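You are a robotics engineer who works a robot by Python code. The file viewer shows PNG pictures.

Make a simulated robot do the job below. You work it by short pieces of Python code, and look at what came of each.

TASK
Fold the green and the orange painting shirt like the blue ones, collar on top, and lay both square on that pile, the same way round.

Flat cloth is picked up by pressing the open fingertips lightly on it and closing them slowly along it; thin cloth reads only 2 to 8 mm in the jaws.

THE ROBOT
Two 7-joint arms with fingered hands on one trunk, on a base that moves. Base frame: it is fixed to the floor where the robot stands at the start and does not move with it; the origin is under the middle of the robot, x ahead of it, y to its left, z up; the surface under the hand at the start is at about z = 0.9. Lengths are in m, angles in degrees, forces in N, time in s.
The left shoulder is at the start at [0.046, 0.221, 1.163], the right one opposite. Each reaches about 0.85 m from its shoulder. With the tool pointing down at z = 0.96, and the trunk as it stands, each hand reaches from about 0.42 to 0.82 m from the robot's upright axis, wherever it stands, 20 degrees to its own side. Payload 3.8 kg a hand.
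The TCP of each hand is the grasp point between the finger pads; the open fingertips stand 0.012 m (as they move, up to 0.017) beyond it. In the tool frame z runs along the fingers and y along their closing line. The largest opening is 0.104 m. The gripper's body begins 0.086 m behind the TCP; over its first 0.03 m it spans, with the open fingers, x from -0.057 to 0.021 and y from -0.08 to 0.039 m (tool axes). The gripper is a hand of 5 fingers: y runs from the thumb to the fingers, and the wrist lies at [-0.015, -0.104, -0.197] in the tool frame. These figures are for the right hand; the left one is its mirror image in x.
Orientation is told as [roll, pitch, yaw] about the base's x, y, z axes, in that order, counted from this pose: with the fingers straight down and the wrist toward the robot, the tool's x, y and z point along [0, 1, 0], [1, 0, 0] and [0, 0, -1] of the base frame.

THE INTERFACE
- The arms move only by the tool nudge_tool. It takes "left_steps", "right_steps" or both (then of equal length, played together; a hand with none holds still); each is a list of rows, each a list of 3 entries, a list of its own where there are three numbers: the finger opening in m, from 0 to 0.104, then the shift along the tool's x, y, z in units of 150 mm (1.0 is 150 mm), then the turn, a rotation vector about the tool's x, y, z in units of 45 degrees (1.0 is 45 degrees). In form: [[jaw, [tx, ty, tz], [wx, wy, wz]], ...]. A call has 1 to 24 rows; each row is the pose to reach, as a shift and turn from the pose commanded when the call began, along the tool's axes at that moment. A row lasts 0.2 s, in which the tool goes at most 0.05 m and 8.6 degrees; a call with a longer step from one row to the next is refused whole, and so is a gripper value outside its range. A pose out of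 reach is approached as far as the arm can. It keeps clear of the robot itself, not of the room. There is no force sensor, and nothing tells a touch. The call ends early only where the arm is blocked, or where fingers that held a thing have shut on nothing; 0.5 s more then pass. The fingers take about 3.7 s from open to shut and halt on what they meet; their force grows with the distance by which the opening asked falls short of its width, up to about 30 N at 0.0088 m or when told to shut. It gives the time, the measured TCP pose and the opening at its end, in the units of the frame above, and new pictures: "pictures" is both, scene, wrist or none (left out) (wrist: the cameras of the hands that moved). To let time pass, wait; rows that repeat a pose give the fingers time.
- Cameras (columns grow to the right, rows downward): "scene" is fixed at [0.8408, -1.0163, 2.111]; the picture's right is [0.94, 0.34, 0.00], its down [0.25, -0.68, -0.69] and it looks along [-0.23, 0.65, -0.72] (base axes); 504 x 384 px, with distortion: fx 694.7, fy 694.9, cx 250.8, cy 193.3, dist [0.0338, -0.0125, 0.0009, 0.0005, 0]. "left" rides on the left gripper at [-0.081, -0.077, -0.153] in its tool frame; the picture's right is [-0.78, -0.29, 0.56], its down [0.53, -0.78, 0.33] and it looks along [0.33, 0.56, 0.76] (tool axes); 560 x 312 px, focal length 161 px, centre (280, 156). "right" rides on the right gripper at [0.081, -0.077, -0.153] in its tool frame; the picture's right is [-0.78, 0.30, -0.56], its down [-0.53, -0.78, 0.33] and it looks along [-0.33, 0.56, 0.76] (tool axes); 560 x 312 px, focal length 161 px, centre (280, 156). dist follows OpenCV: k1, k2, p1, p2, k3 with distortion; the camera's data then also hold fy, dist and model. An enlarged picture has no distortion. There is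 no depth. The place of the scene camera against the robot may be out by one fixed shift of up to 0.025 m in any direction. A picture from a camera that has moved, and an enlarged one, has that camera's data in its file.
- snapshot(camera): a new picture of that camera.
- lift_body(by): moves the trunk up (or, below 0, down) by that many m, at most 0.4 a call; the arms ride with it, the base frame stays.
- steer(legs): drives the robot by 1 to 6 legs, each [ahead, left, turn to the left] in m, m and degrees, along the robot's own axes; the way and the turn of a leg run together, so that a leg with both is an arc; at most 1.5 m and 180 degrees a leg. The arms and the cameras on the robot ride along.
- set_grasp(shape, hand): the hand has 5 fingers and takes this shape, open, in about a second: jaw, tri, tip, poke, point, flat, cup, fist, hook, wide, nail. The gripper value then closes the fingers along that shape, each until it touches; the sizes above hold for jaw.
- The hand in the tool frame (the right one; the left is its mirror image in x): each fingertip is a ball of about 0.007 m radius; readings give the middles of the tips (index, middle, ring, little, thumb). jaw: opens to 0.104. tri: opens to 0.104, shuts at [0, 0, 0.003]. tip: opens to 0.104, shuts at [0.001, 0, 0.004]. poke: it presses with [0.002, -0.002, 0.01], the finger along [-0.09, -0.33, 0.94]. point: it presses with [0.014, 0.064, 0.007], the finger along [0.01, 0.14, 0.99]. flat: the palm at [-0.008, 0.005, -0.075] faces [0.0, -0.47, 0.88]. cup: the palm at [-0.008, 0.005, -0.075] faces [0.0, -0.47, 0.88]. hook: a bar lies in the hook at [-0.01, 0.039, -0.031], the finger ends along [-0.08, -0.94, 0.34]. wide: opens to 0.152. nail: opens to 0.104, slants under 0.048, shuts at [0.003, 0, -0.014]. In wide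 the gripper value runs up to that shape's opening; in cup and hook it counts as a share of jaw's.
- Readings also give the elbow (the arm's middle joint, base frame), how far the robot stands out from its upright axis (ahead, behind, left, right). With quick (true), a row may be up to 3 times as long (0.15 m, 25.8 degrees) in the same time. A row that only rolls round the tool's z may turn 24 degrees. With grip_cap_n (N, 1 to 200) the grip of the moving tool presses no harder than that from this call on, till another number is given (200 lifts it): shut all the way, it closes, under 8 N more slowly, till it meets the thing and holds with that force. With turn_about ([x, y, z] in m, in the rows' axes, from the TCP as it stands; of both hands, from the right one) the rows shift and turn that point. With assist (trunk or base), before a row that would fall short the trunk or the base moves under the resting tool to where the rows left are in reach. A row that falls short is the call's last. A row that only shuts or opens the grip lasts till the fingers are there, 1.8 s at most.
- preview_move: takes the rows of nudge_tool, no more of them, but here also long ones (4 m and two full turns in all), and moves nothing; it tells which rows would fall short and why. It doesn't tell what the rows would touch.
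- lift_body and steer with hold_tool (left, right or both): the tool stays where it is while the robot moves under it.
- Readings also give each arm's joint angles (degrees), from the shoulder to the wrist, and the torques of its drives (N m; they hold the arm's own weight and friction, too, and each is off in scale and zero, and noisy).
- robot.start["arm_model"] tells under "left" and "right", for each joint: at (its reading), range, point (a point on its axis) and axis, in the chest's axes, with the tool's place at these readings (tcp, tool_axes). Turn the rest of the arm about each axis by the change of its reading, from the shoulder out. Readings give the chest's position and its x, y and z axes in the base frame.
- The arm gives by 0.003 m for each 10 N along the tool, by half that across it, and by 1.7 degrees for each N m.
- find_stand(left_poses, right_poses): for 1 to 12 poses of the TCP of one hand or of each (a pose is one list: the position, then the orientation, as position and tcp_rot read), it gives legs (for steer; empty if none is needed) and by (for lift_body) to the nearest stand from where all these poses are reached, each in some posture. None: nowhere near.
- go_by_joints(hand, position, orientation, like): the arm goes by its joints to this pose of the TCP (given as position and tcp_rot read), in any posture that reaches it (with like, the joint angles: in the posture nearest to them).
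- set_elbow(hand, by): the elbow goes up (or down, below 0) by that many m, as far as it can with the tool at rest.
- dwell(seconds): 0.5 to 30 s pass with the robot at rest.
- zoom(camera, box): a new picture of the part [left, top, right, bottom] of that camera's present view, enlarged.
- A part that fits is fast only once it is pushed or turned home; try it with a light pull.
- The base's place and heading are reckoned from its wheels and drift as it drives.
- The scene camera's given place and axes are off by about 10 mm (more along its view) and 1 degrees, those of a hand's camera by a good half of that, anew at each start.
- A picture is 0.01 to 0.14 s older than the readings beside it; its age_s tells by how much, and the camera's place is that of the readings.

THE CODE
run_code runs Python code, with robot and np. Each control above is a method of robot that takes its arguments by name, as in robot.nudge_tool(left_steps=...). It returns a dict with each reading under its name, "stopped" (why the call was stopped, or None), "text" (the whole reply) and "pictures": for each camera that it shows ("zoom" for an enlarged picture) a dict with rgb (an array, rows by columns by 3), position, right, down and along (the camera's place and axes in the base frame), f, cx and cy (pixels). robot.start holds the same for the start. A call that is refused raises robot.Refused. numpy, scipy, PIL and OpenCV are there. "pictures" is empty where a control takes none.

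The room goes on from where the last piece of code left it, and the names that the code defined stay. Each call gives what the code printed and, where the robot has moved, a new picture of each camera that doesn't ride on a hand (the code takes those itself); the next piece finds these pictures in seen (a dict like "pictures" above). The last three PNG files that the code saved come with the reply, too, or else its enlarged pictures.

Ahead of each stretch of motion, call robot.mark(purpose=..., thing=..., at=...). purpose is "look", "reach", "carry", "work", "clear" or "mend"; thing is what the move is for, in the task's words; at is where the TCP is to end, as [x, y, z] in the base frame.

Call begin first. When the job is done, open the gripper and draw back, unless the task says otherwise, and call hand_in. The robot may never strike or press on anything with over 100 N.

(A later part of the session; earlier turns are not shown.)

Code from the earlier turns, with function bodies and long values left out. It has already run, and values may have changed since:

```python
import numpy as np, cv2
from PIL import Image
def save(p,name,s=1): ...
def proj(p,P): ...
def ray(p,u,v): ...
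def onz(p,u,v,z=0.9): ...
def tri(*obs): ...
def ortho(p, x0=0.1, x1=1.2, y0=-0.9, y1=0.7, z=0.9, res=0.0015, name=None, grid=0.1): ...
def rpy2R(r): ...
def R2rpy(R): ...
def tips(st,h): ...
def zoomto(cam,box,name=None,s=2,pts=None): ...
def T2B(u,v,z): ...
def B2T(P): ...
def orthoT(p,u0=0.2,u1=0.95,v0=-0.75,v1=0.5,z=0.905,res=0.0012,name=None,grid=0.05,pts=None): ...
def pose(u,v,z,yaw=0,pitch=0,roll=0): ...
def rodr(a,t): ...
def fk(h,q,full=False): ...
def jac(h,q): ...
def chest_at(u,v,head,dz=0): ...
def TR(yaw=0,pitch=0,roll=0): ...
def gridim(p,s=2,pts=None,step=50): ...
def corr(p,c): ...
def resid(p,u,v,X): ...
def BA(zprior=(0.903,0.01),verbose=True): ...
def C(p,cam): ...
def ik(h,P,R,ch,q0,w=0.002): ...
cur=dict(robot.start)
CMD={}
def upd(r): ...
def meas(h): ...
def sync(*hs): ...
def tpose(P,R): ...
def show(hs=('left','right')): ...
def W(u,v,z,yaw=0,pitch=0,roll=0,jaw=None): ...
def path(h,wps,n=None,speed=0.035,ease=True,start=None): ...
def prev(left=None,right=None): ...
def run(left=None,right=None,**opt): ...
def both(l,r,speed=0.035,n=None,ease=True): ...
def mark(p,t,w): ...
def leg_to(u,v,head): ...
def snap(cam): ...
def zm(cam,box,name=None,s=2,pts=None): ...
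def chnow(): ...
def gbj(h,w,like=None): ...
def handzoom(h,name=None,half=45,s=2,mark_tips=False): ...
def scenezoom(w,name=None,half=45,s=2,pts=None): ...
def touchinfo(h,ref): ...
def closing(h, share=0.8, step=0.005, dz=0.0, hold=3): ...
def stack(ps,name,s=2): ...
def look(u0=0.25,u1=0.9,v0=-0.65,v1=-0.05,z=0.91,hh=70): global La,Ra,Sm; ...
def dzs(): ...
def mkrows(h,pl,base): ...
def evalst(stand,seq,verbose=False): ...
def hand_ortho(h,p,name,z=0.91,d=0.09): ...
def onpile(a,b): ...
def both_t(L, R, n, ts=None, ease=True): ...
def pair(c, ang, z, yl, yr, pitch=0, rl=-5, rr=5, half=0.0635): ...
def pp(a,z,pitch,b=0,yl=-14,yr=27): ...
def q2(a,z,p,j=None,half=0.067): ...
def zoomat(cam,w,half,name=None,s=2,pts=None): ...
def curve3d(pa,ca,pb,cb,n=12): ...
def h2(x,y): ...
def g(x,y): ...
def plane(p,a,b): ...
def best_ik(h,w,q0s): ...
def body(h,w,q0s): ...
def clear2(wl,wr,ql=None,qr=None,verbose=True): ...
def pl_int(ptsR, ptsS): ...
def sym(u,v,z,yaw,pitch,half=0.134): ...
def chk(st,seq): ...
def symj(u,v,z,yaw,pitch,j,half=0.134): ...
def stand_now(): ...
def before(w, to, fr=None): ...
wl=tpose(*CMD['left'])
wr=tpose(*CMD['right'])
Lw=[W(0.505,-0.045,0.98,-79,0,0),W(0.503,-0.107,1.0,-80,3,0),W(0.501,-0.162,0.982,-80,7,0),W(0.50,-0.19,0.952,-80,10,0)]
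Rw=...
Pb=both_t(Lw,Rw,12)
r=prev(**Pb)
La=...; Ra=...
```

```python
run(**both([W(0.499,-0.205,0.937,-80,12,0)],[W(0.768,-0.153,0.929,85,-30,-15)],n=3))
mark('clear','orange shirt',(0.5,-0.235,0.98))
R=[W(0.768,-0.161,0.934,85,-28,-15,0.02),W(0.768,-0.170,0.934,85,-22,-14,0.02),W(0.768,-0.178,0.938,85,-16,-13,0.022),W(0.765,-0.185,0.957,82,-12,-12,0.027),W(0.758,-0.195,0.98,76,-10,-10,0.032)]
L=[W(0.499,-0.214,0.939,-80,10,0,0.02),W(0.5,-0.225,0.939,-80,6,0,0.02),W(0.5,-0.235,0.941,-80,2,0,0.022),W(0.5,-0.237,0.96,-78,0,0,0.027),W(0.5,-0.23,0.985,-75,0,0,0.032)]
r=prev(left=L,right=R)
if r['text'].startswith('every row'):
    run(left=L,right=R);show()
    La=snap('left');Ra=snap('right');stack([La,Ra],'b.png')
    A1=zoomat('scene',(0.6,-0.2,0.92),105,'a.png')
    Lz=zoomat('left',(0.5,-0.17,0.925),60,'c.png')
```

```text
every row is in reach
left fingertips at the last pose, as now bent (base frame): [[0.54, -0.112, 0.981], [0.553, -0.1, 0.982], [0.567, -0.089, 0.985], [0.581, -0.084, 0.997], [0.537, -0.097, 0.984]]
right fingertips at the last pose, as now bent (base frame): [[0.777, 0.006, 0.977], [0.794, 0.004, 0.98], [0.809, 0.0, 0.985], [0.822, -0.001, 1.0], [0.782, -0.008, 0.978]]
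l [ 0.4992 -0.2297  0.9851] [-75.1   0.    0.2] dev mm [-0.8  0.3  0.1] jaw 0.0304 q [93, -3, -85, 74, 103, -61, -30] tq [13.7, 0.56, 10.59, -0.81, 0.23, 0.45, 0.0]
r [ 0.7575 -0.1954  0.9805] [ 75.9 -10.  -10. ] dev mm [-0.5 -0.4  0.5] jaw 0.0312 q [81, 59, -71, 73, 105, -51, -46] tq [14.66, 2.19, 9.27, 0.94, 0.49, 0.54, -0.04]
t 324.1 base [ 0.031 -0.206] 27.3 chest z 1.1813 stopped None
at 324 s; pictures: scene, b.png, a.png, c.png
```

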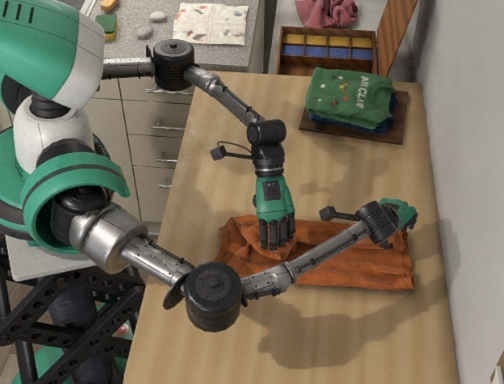

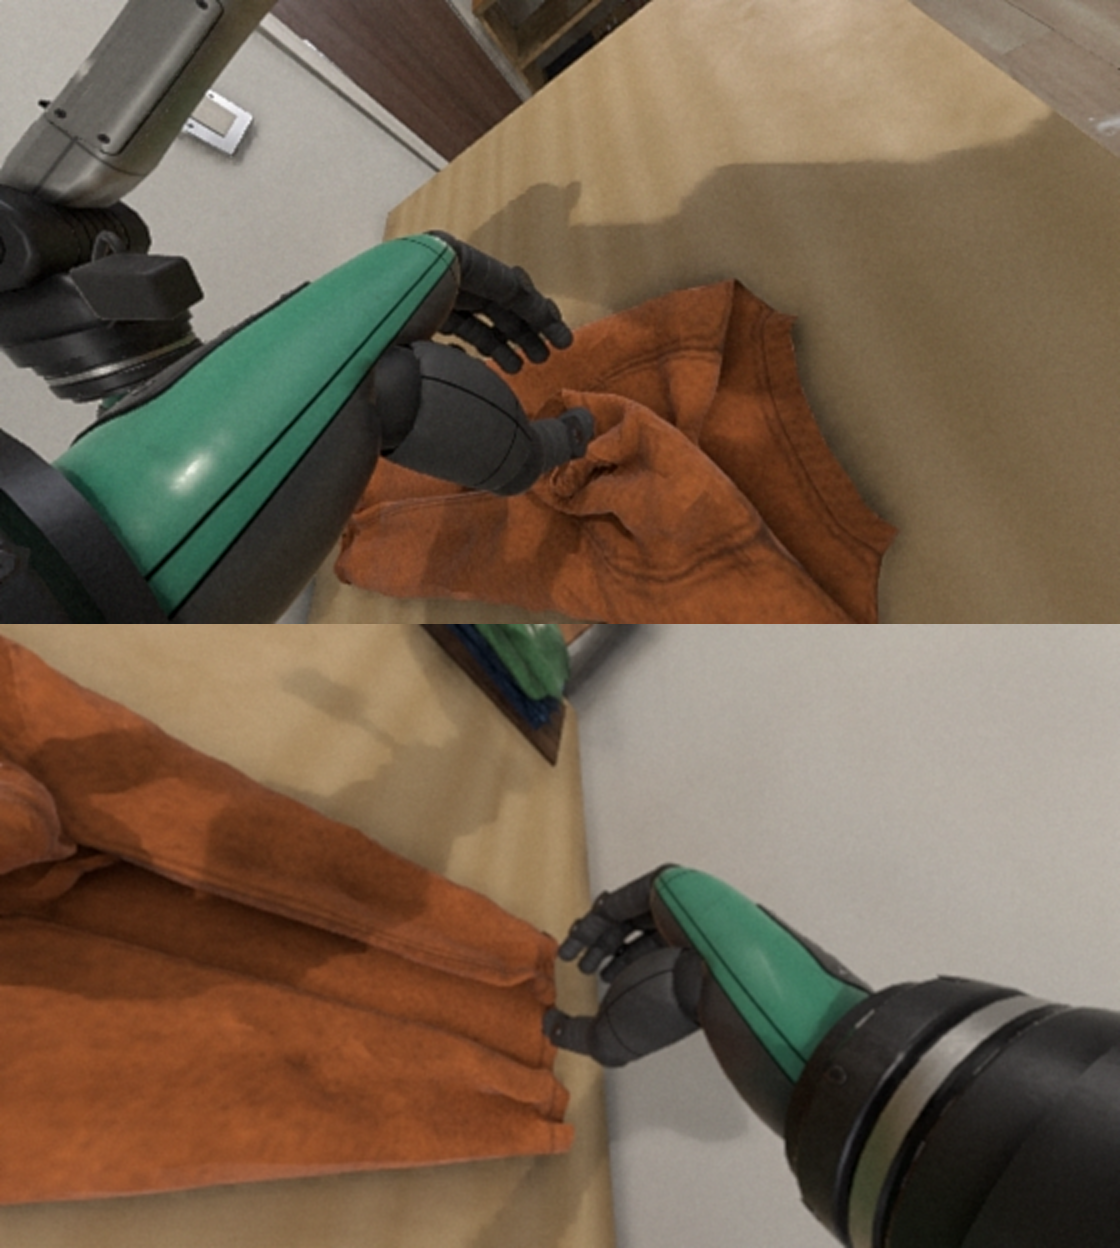

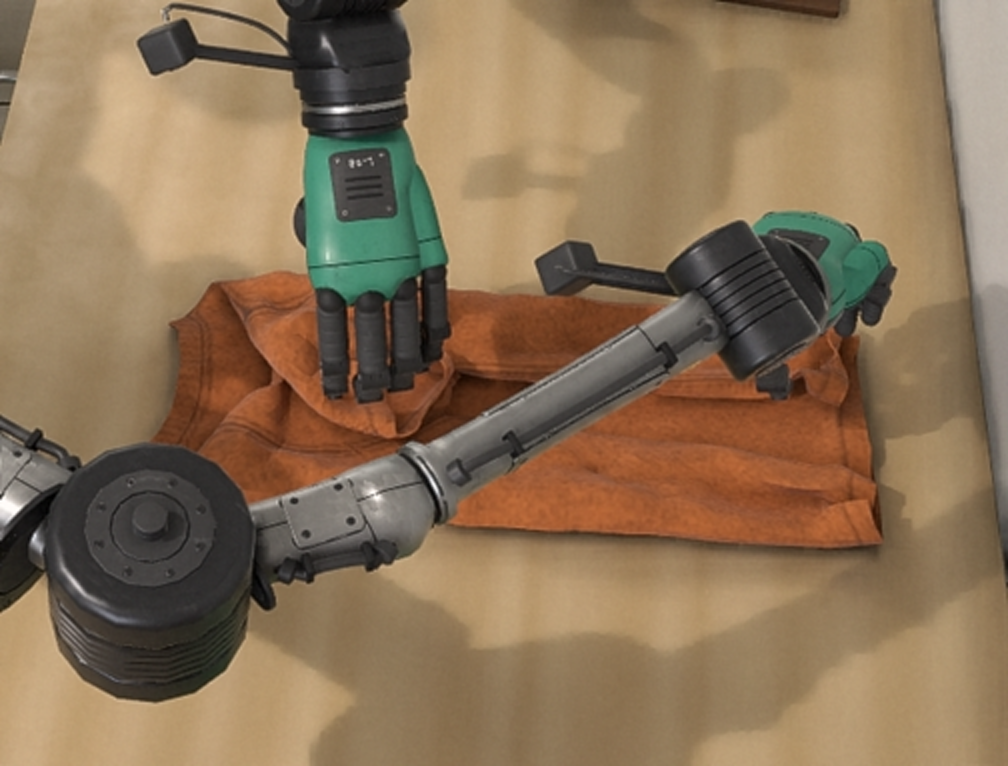

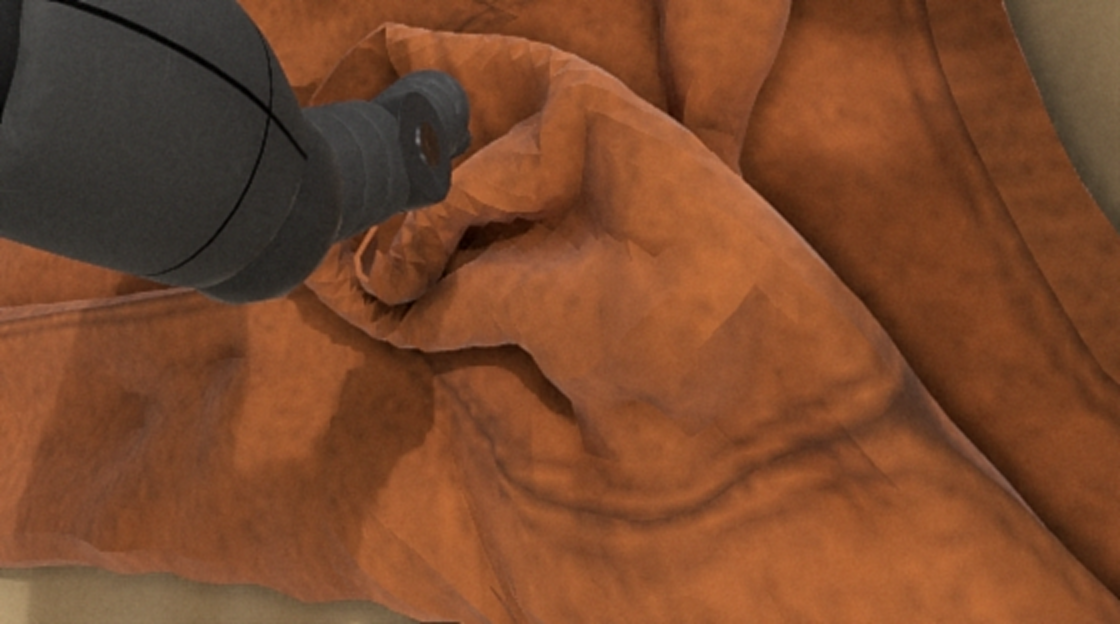

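```python
Rz=zm('right',[0,30,110,170],'a.png')
A2=zoomat('scene',(0.51,-0.2,0.93),30,'b.png')
orthoT(Lz,u0=0.4,u1=0.62,v0=-0.3,v1=-0.08,z=0.93,res=0.0003,name='c.png',grid=0.02,pts=B2T(tips(cur,'left')));
```

```text
at 324 s; pictures: a.png, b.png, c.png
```

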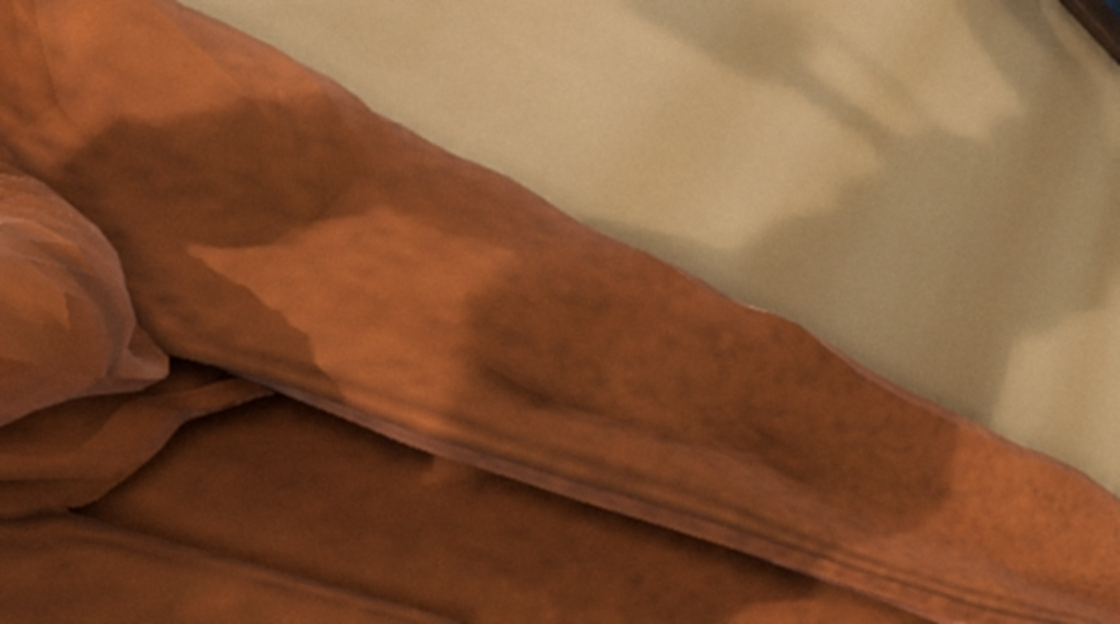

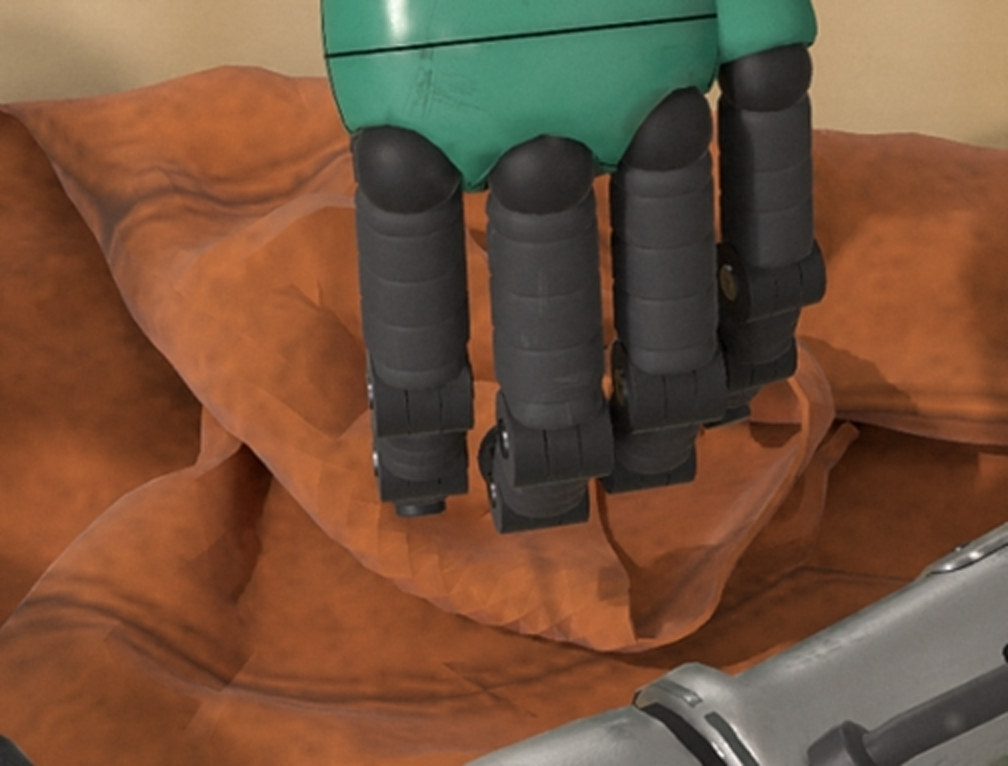

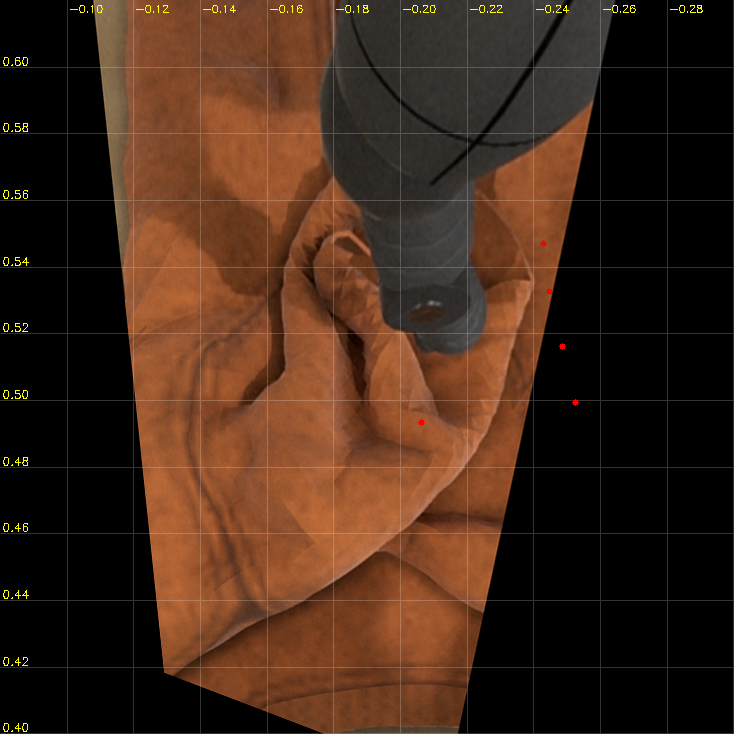

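```python
mark('work','orange shirt',(0.505,-0.177,0.928))
Pb=both_t([W(0.503,-0.185,0.975,-70,0,0),W(0.505,-0.177,0.95,-68,0,0),W(0.505,-0.177,0.928,-68,0,0)],
          [W(0.762,-0.235,0.985,55,-11,-6,0.034),W(0.765,-0.258,0.985,43,-12,-4,0.036),W(0.767,-0.27,0.985,35,-12,-3,0.036)],8)
r=prev(**Pb)
if r['text'].startswith('every row'):
    run(**Pb);show()
    mark('reach','orange shirt',(0.80,-0.135,0.914))
    Pb=both_t([W(0.51,-0.175,0.965,-66,-1,0),W(0.56,-0.15,0.985,-52,-8,1),W(0.61,-0.125,0.985,-38,-14,3,0.036)],
              [W(0.768,-0.274,0.985,31,-12,-2),W(0.769,-0.278,0.985,27,-12,0),W(0.77,-0.28,0.985,24,-12,2)],8)
    ch=chest_at(*stand_now(),0.015);clear2(Pb['left'][-1],Pb['right'][-1])
    r=prev(**Pb)
    if r['text'].startswith('every row'):
        run(**Pb);show()
        A1=zoomat('scene',(0.52,-0.2,0.92),50,'a.png')
```

```text
every row is in reach
left fingertips at the last pose, as now bent (base frame): [[0.541, -0.069, 0.924], [0.555, -0.059, 0.924], [0.569, -0.05, 0.928], [0.582, -0.042, 0.94], [0.518, -0.028, 0.925]]
right fingertips at the last pose, as now bent (base frame): [[0.821, -0.052, 0.986], [0.833, -0.064, 0.987], [0.846, -0.074, 0.991], [0.856, -0.085, 1.004], [0.795, -0.091, 0.977]]
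l [ 0.5046 -0.1765  0.9282] [-68.2  -0.1   0.2] dev mm [-0.4  0.5  0.2] jaw 0.0308 q [88, 6, -89, 79, 98, -54, -27] tq [13.58, 0.04, 10.48, -0.56, 0.03, 0.55, 0.03]
r [ 0.7669 -0.27    0.9858] [ 35.  -12.2  -3.1] dev mm [-0.1  0.   0.8] jaw 0.0353 q [84, 72, -78, 91, 71, -43, 17] tq [12.95, 2.06, 9.17, 0.37, -0.15, 0.76, -0.04]
t 326.1 base [ 0.031 -0.206] 27.3 chest z 1.1815 stopped None
[np.float64(0.61), np.float64(-0.125), np.float64(0.985), np.float64(-38.00000000000001), np.float64(-14.0), np.float64(3.0000000000000004)] [np.float64(0.77), np.float64(-0.28), np.float64(0.985), np.float64(24.0), np.float64(-12.0), np.float64(2.0000000000000004)] clear 0.090 L e0.000 m30 j2 [0.22 0.15 1.12] R e0.000 m52 j4 [ 0.4  -0.57  1.14] [69, 71, -59, 91, 62, -48, 28]
every row is in reach
left fingertips at the last pose, as now bent (base frame): [[0.641, 0.014, 0.987], [0.647, 0.03, 0.987], [0.654, 0.045, 0.992], [0.658, 0.059, 1.005], [0.601, 0.038, 0.976]]
right fingertips at the last pose, as now bent (base frame): [[0.831, -0.062, 0.987], [0.842, -0.076, 0.986], [0.852, -0.088, 0.989], [0.861, -0.102, 1.001], [0.797, -0.098, 0.977]]
l [ 0.6099 -0.1248  0.985 ] [-37.9 -14.1   3.1] dev mm [-0.1  0.2  0. ] jaw 0.0346 q [92, 9, -89, 76, 79, -38, 5] tq [15.5, 1.49, 10.69, -0.33, -0.29, 0.85, 0.07]
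r [ 0.7699 -0.2804  0.9853] [ 24.3 -11.8   1.8] dev mm [-0.1 -0.4  0.3] jaw 0.0353 q [83, 73, -77, 92, 65, -45, 31] tq [12.35, 3.46, 9.67, 0.57, -0.3, 0.74, -0.09]
t 328.3 base [ 0.031 -0.206] 27.3 chest z 1.183 stopped None
at 328 s; pictures: scene, a.png
```

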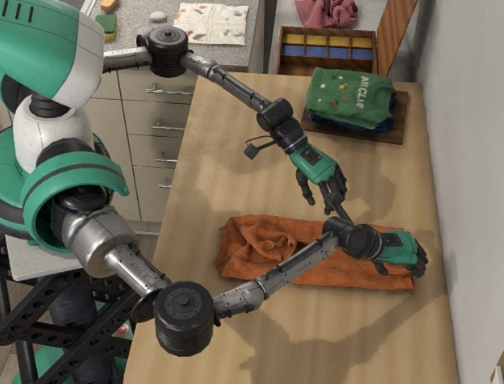

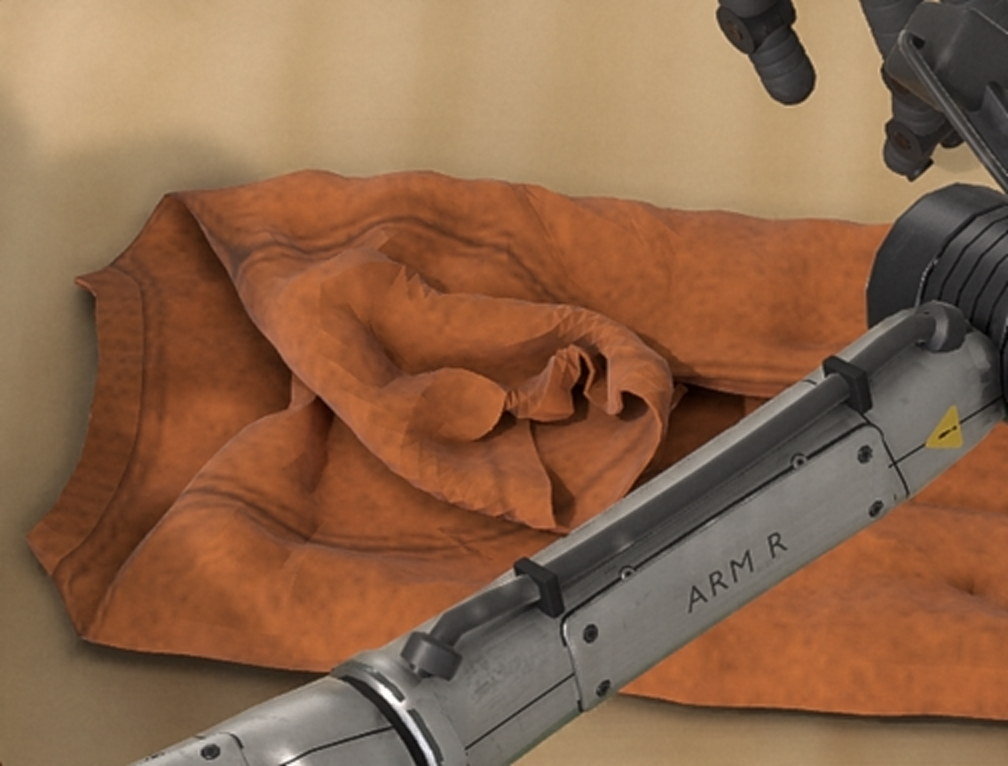

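```python
A2=zoomat('scene',(0.515,-0.19,0.935),20,'a.png')
La=snap('left');Ra=snap('right');stack([La,Ra],'b.png')
```

```text
at 328 s; pictures: a.png, b.png
```

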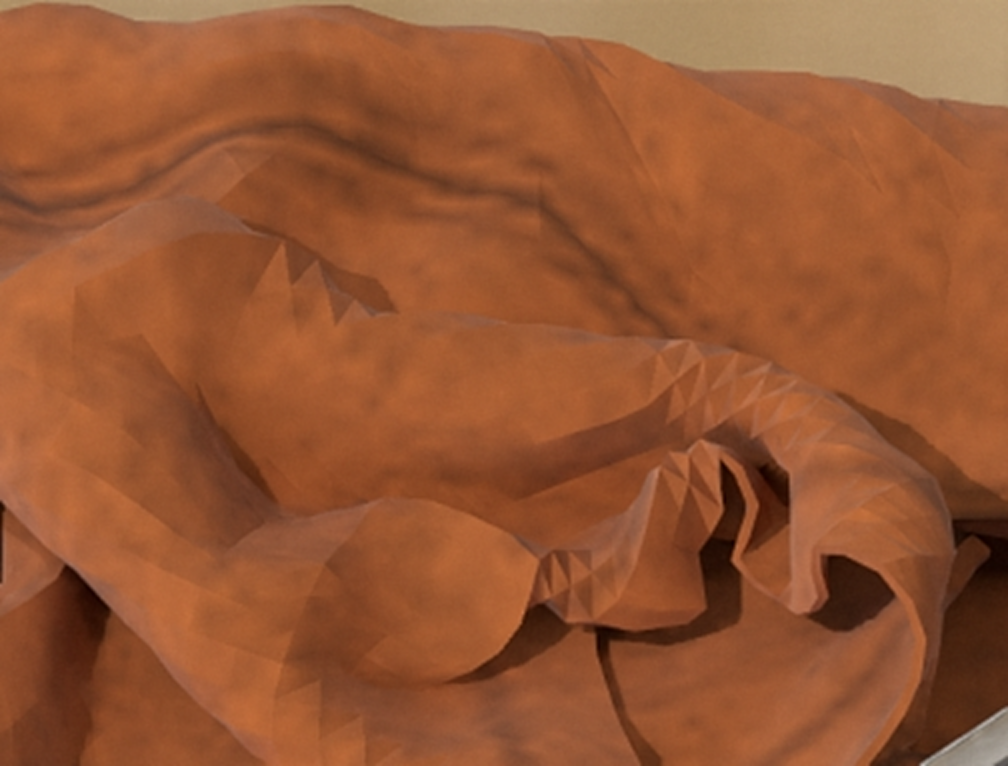

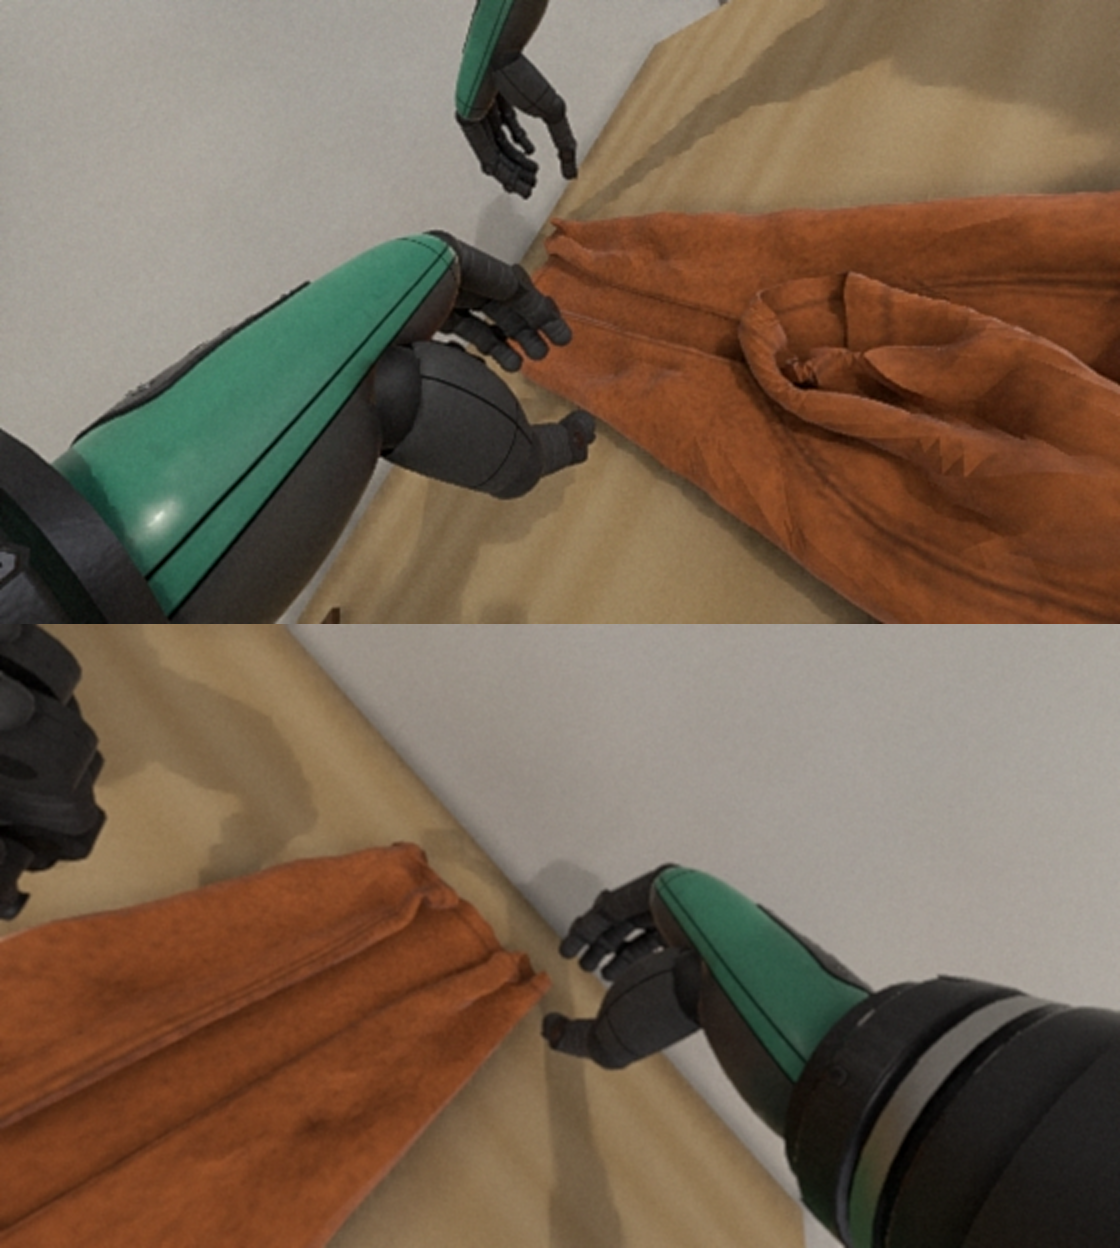

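```python
Lz=zm('left',[350,110,560,260],'a.png')
for nm,a,b in [('corner',(555,526),(848,272)),('beak',(503,405),(866,353)),('inner',(575,350),(792,362)),('far ring',(668,385),(742,325)),('armhole',(400,215),(960,575))]:
    X,e=tri((A1,*h2(*a)),(La,*h2(*b)));print(nm,B2T(X).round(3),e)
a=orthoT(A1,u0=0.39,u1=0.62,v0=-0.31,v1=-0.09,z=0.93,res=0.0004,grid=0.02);b=orthoT(Lz,u0=0.39,u1=0.62,v0=-0.31,v1=-0.09,z=0.93,res=0.0004,grid=0.02);Image.fromarray(np.hstack([a,b])).save('c.png')
```

```text
corner [ 0.538 -0.245  0.915] [0.0014, 0.0014]
beak [ 0.52  -0.203  0.917] [0.0011, 0.0011]
inner [ 0.54  -0.187  0.926] [0.0019, 0.0019]
far ring [ 0.568 -0.199  0.928] [0.0018, 0.0018]
armhole [ 0.481 -0.137  0.922] [0.001, 0.001]
at 328 s; pictures: a.png, c.png
```

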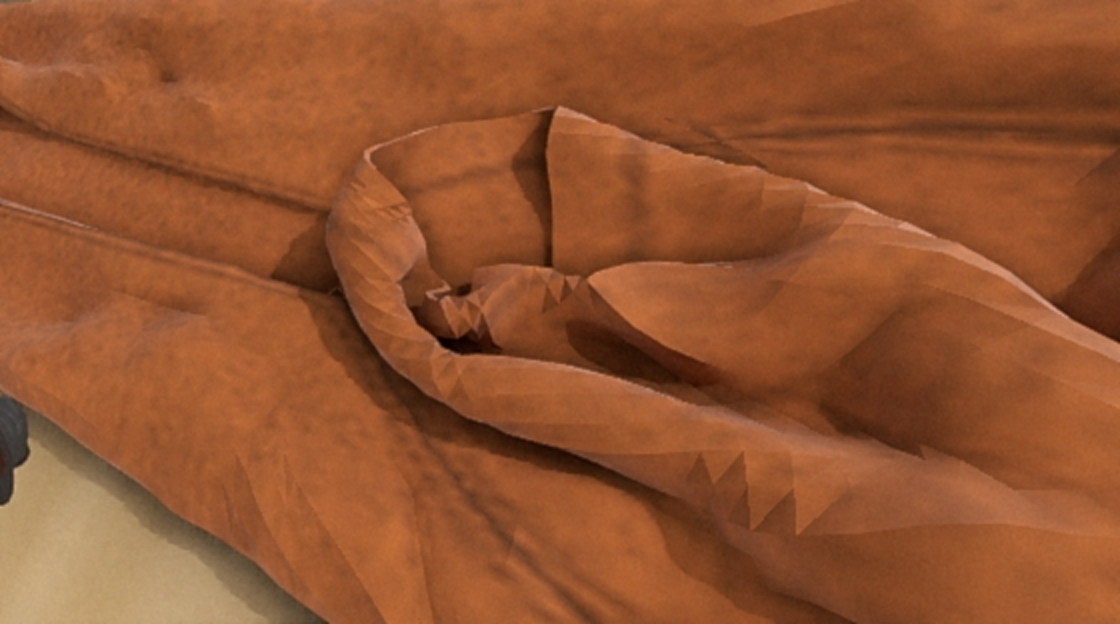

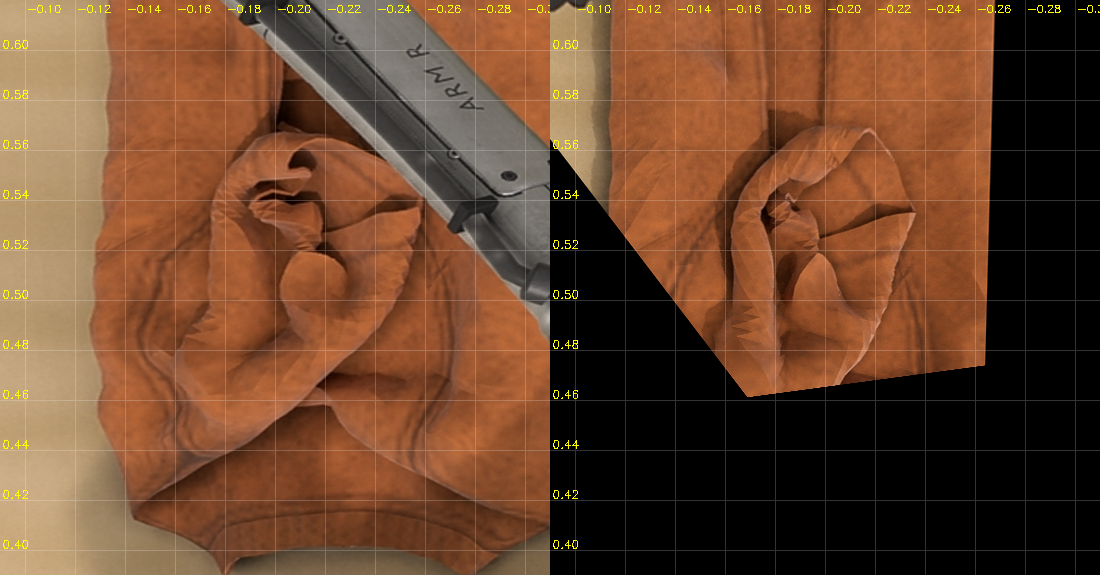

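```python
mark('reach','orange shirt',(0.80,-0.135,0.914))
r=upd(robot.steer(legs=[leg_to(0.058,-0.2,0)],hold_tool='both'));sync();show();print(B2T(cur['left_elbow']).round(3),B2T(cur['right_elbow']).round(3))
if not r['stopped']:
    Pb=both([W(0.70,-0.122,0.992,-28,-12,-1),W(0.785,-0.13,0.99,-22,-8,-3)],[W(0.785,-0.272,0.99,22,-8,3)],n=8)
    ch=chest_at(*stand_now(),0.015);clear2(Pb['left'][-1],Pb['right'][-1])
    r=prev(**Pb)
    if r['text'].startswith('every row'):
        run(**Pb);show()
        La=snap('left');Ra=snap('right');stack([La,Ra],'b.png')
```

```text
l [ 0.6086 -0.1283  0.9853] [-38.6 -14.1   3. ] dev mm [0. 0. 0.] jaw 0.035 q [94, 53, -91, 113, 59, -42, 34] tq [12.24, 1.28, 10.77, -1.04, -0.57, 0.63, 0.05]
r [ 0.7683 -0.2839  0.9854] [ 23.5 -11.8   1.8] dev mm [0. 0. 0.] jaw 0.0353 q [88, 29, -80, 68, 68, -46, 20] tq [18.74, 0.68, 8.42, 1.67, -0.29, 0.77, 0.03]
t 332.8 base [ 0.064 -0.202] -0.3 chest z 1.1822 stopped None
[0.306 0.237 1.168] [ 0.37  -0.539  1.145]
[np.float64(0.785), np.float64(-0.13), np.float64(0.99), np.float64(-22.0), np.float64(-8.0), np.float64(-3.0)] [np.float64(0.785), np.float64(-0.272), np.float64(0.99), np.float64(22.0), np.float64(-8.0), np.float64(3.0)] clear 0.024 L e0.000 m45 j2 [0.39 0.1  1.13] R e0.000 m43 j2 [ 0.39 -0.5   1.13] [85, 21, -68, 59, 63, -54, 14]
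every row is in reach
left fingertips at the last pose, as now bent (base frame): [[0.818, 0.057, 0.99], [0.82, 0.074, 0.989], [0.822, 0.091, 0.992], [0.825, 0.106, 1.003], [0.769, 0.07, 0.983]]
right fingertips at the last pose, as now bent (base frame): [[0.845, -0.052, 0.99], [0.855, -0.065, 0.989], [0.865, -0.078, 0.991], [0.874, -0.092, 1.003], [0.809, -0.087, 0.983]]
l [ 0.7851 -0.1295  0.9899] [-22.2  -8.   -3. ] dev mm [ 0.1  0.5 -0.1] jaw 0.035 q [94, 23, -87, 57, 78, -46, 17] tq [17.78, 0.83, 9.51, -0.73, -0.24, 0.69, 0.02]
r [ 0.7855 -0.2725  0.9895] [21.9 -8.1  3. ] dev mm [ 0.5 -0.5 -0.5] jaw 0.0353 q [90, 22, -79, 56, 72, -49, 15] tq [19.48, 0.01, 8.03, 1.7, -0.15, 0.82, -0.02]
t 335.1 base [ 0.064 -0.202] -0.3 chest z 1.1827 stopped None
at 335 s; pictures: scene, b.png
```

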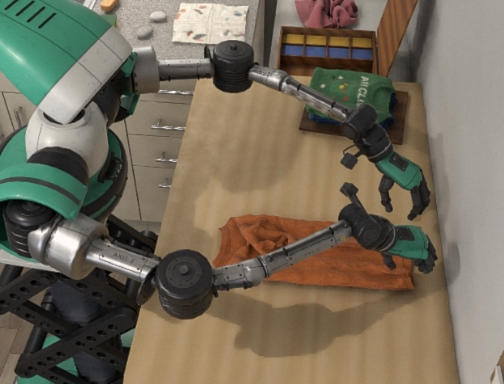

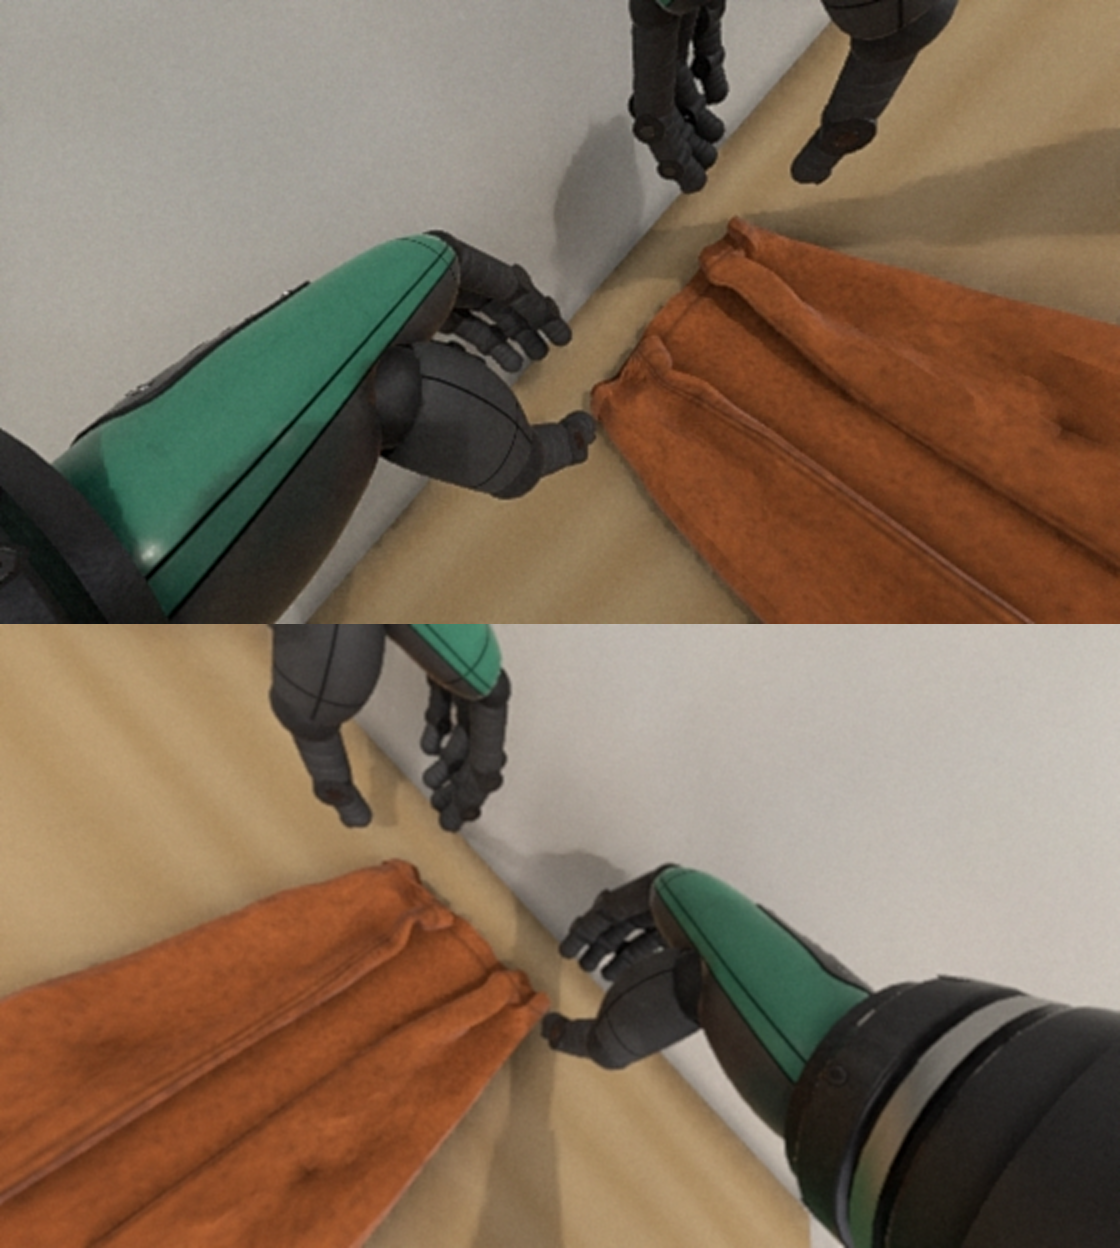

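```python
Lz=zoomat('left',(0.81,-0.2,0.915),62);Rz=zoomat('right',(0.81,-0.2,0.915),62);stack([Lz,Rz],'b.png')
T=np.vstack([B2T(tips(cur,'left')),B2T(tips(cur,'right'))])
a=orthoT(Lz,u0=0.72,u1=0.91,v0=-0.32,v1=-0.09,z=0.912,res=0.0004,grid=0.02,pts=T);b=orthoT(Rz,u0=0.72,u1=0.91,v0=-0.32,v1=-0.09,z=0.912,res=0.0004,grid=0.02,pts=T);Image.fromarray(np.hstack([a,b])).save('c.png')
for px in [(600,283),(690,185),(400,515)]: print('wall L',B2T(onz(La,*h2(*px),0.905)).round(3))
for px in [(460,835),(540,917),(700,1095)]: print('wall R',B2T(onz(Ra,*g(*px),0.905)).round(3))
A2=zoomat('scene',(0.80,-0.2,0.92),36,'a.png')
```

```text
wall L [ 0.892 -0.194  0.905]
wall L [ 0.889 -0.314  0.905]
wall L [0.885 0.09  0.905]
wall R [ 0.886 -0.109  0.905]
wall R [ 0.892 -0.222  0.905]
wall R [ 0.891 -0.47   0.905]
at 335 s; pictures: b.png, c.png, a.png
```

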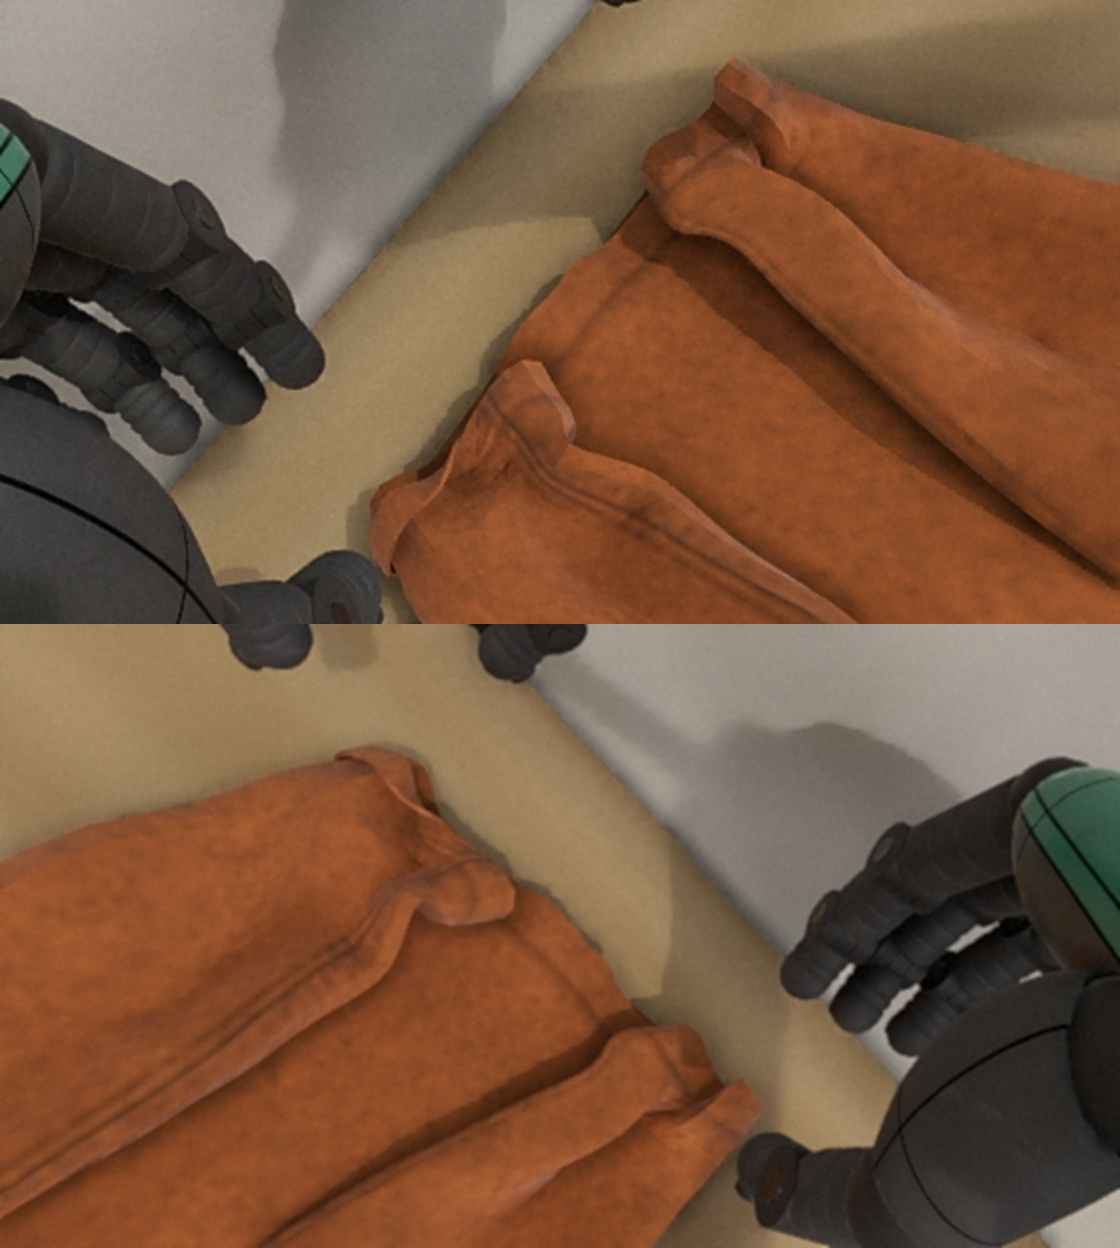

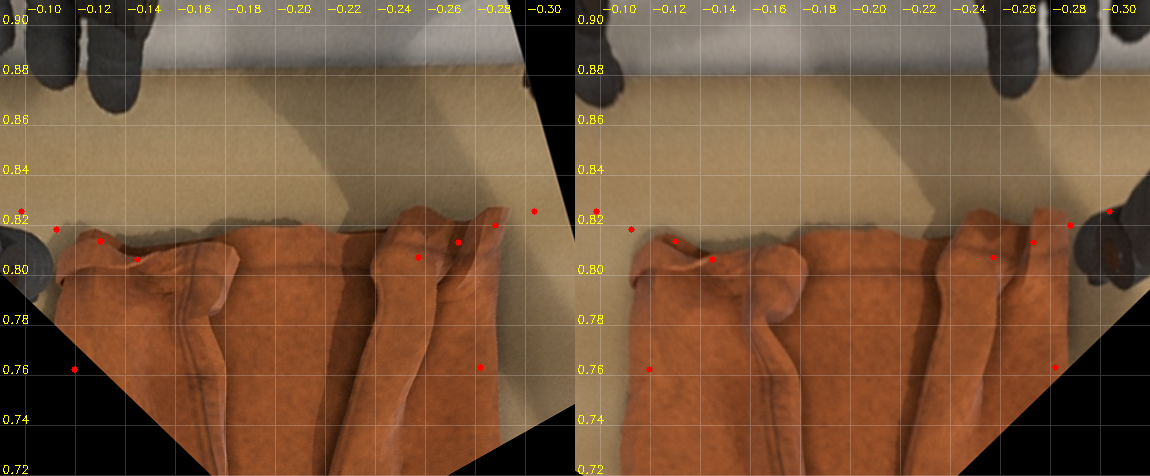

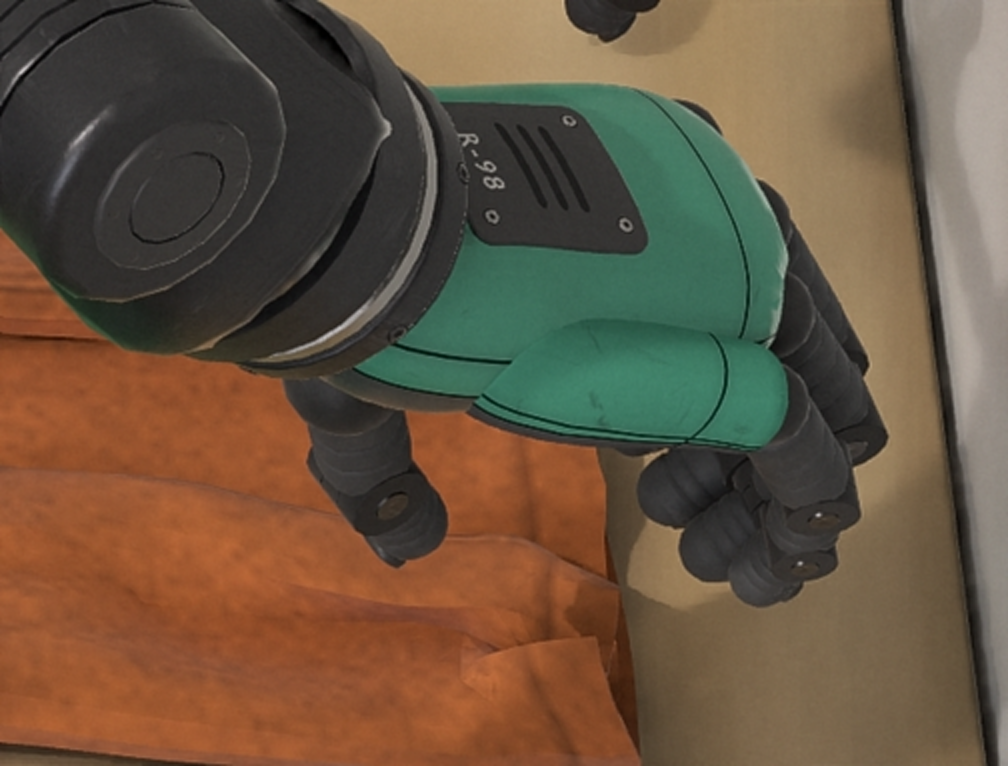

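```python
r=upd(robot.lift_body(by=-0.04));sync();show()
Pb=both([W(0.797,-0.134,0.945,-24,-5,-4),W(0.803,-0.136,0.93,-24,-2,-4),W(0.803,-0.136,0.9145,-24,-1,-4)],[W(0.802,-0.266,0.947,24,-5,4),W(0.809,-0.263,0.932,24,-2,4),W(0.809,-0.263,0.9145,24,-1,4)],n=6)
r=prev(**Pb)
if r['text'].startswith('every row'):
    run(**Pb);show()
    La=handzoom('left',None,60);Ra=handzoom('right',None,60);stack([La,Ra],'b.png')
    A2=zoomat('scene',(0.80,-0.24,0.93),36,'a.png')
```

```text
l [ 0.7851 -0.13    0.9522] [-22.1  -8.1  -2.9] dev mm [0. 0. 0.] jaw 0.035 q [77, 18, -48, 63, 49, -63, 11] tq [16.48, 0.95, 7.78, 3.2, -0.22, 0.86, 0.01]
r [ 0.7842 -0.2722  0.9519] [21.9 -8.   3.1] dev mm [0. 0. 0.] jaw 0.0353 q [75, 16, -44, 62, 46, -65, 9] tq [18.84, 0.27, 6.02, 4.62, -0.09, 0.79, 0.04]
t 336.2 base [ 0.064 -0.202] -0.3 chest z 1.141 stopped None
every row is in reach
left fingertips at the last pose, as now bent (base frame): [[0.836, 0.055, 0.909], [0.839, 0.072, 0.908], [0.842, 0.089, 0.911], [0.846, 0.104, 0.921], [0.788, 0.069, 0.909]]
right fingertips at the last pose, as now bent (base frame): [[0.866, -0.036, 0.909], [0.876, -0.049, 0.908], [0.887, -0.061, 0.91], [0.898, -0.074, 0.922], [0.831, -0.073, 0.909]]
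l [ 0.8027 -0.1363  0.9194] [-23.9  -1.1  -4. ] dev mm [-0.3 -0.3  4.9] jaw 0.0365 q [83, 7, -48, 38, 54, -62, -2] tq [11.59, 0.91, 3.61, 1.62, -0.17, -0.25, 0.03]
r [ 0.8091 -0.2624  0.9183] [24.3 -1.2  3.9] dev mm [0.1 0.6 3.8] jaw 0.0346 q [85, 3, -44, 31, 51, -61, -6] tq [14.65, -0.29, 2.18, 3.43, 0.11, -0.16, 0.02]
t 338.1 base [ 0.064 -0.202] -0.3 chest z 1.1413 stopped None
at 338 s; pictures: scene, b.png, a.png
```

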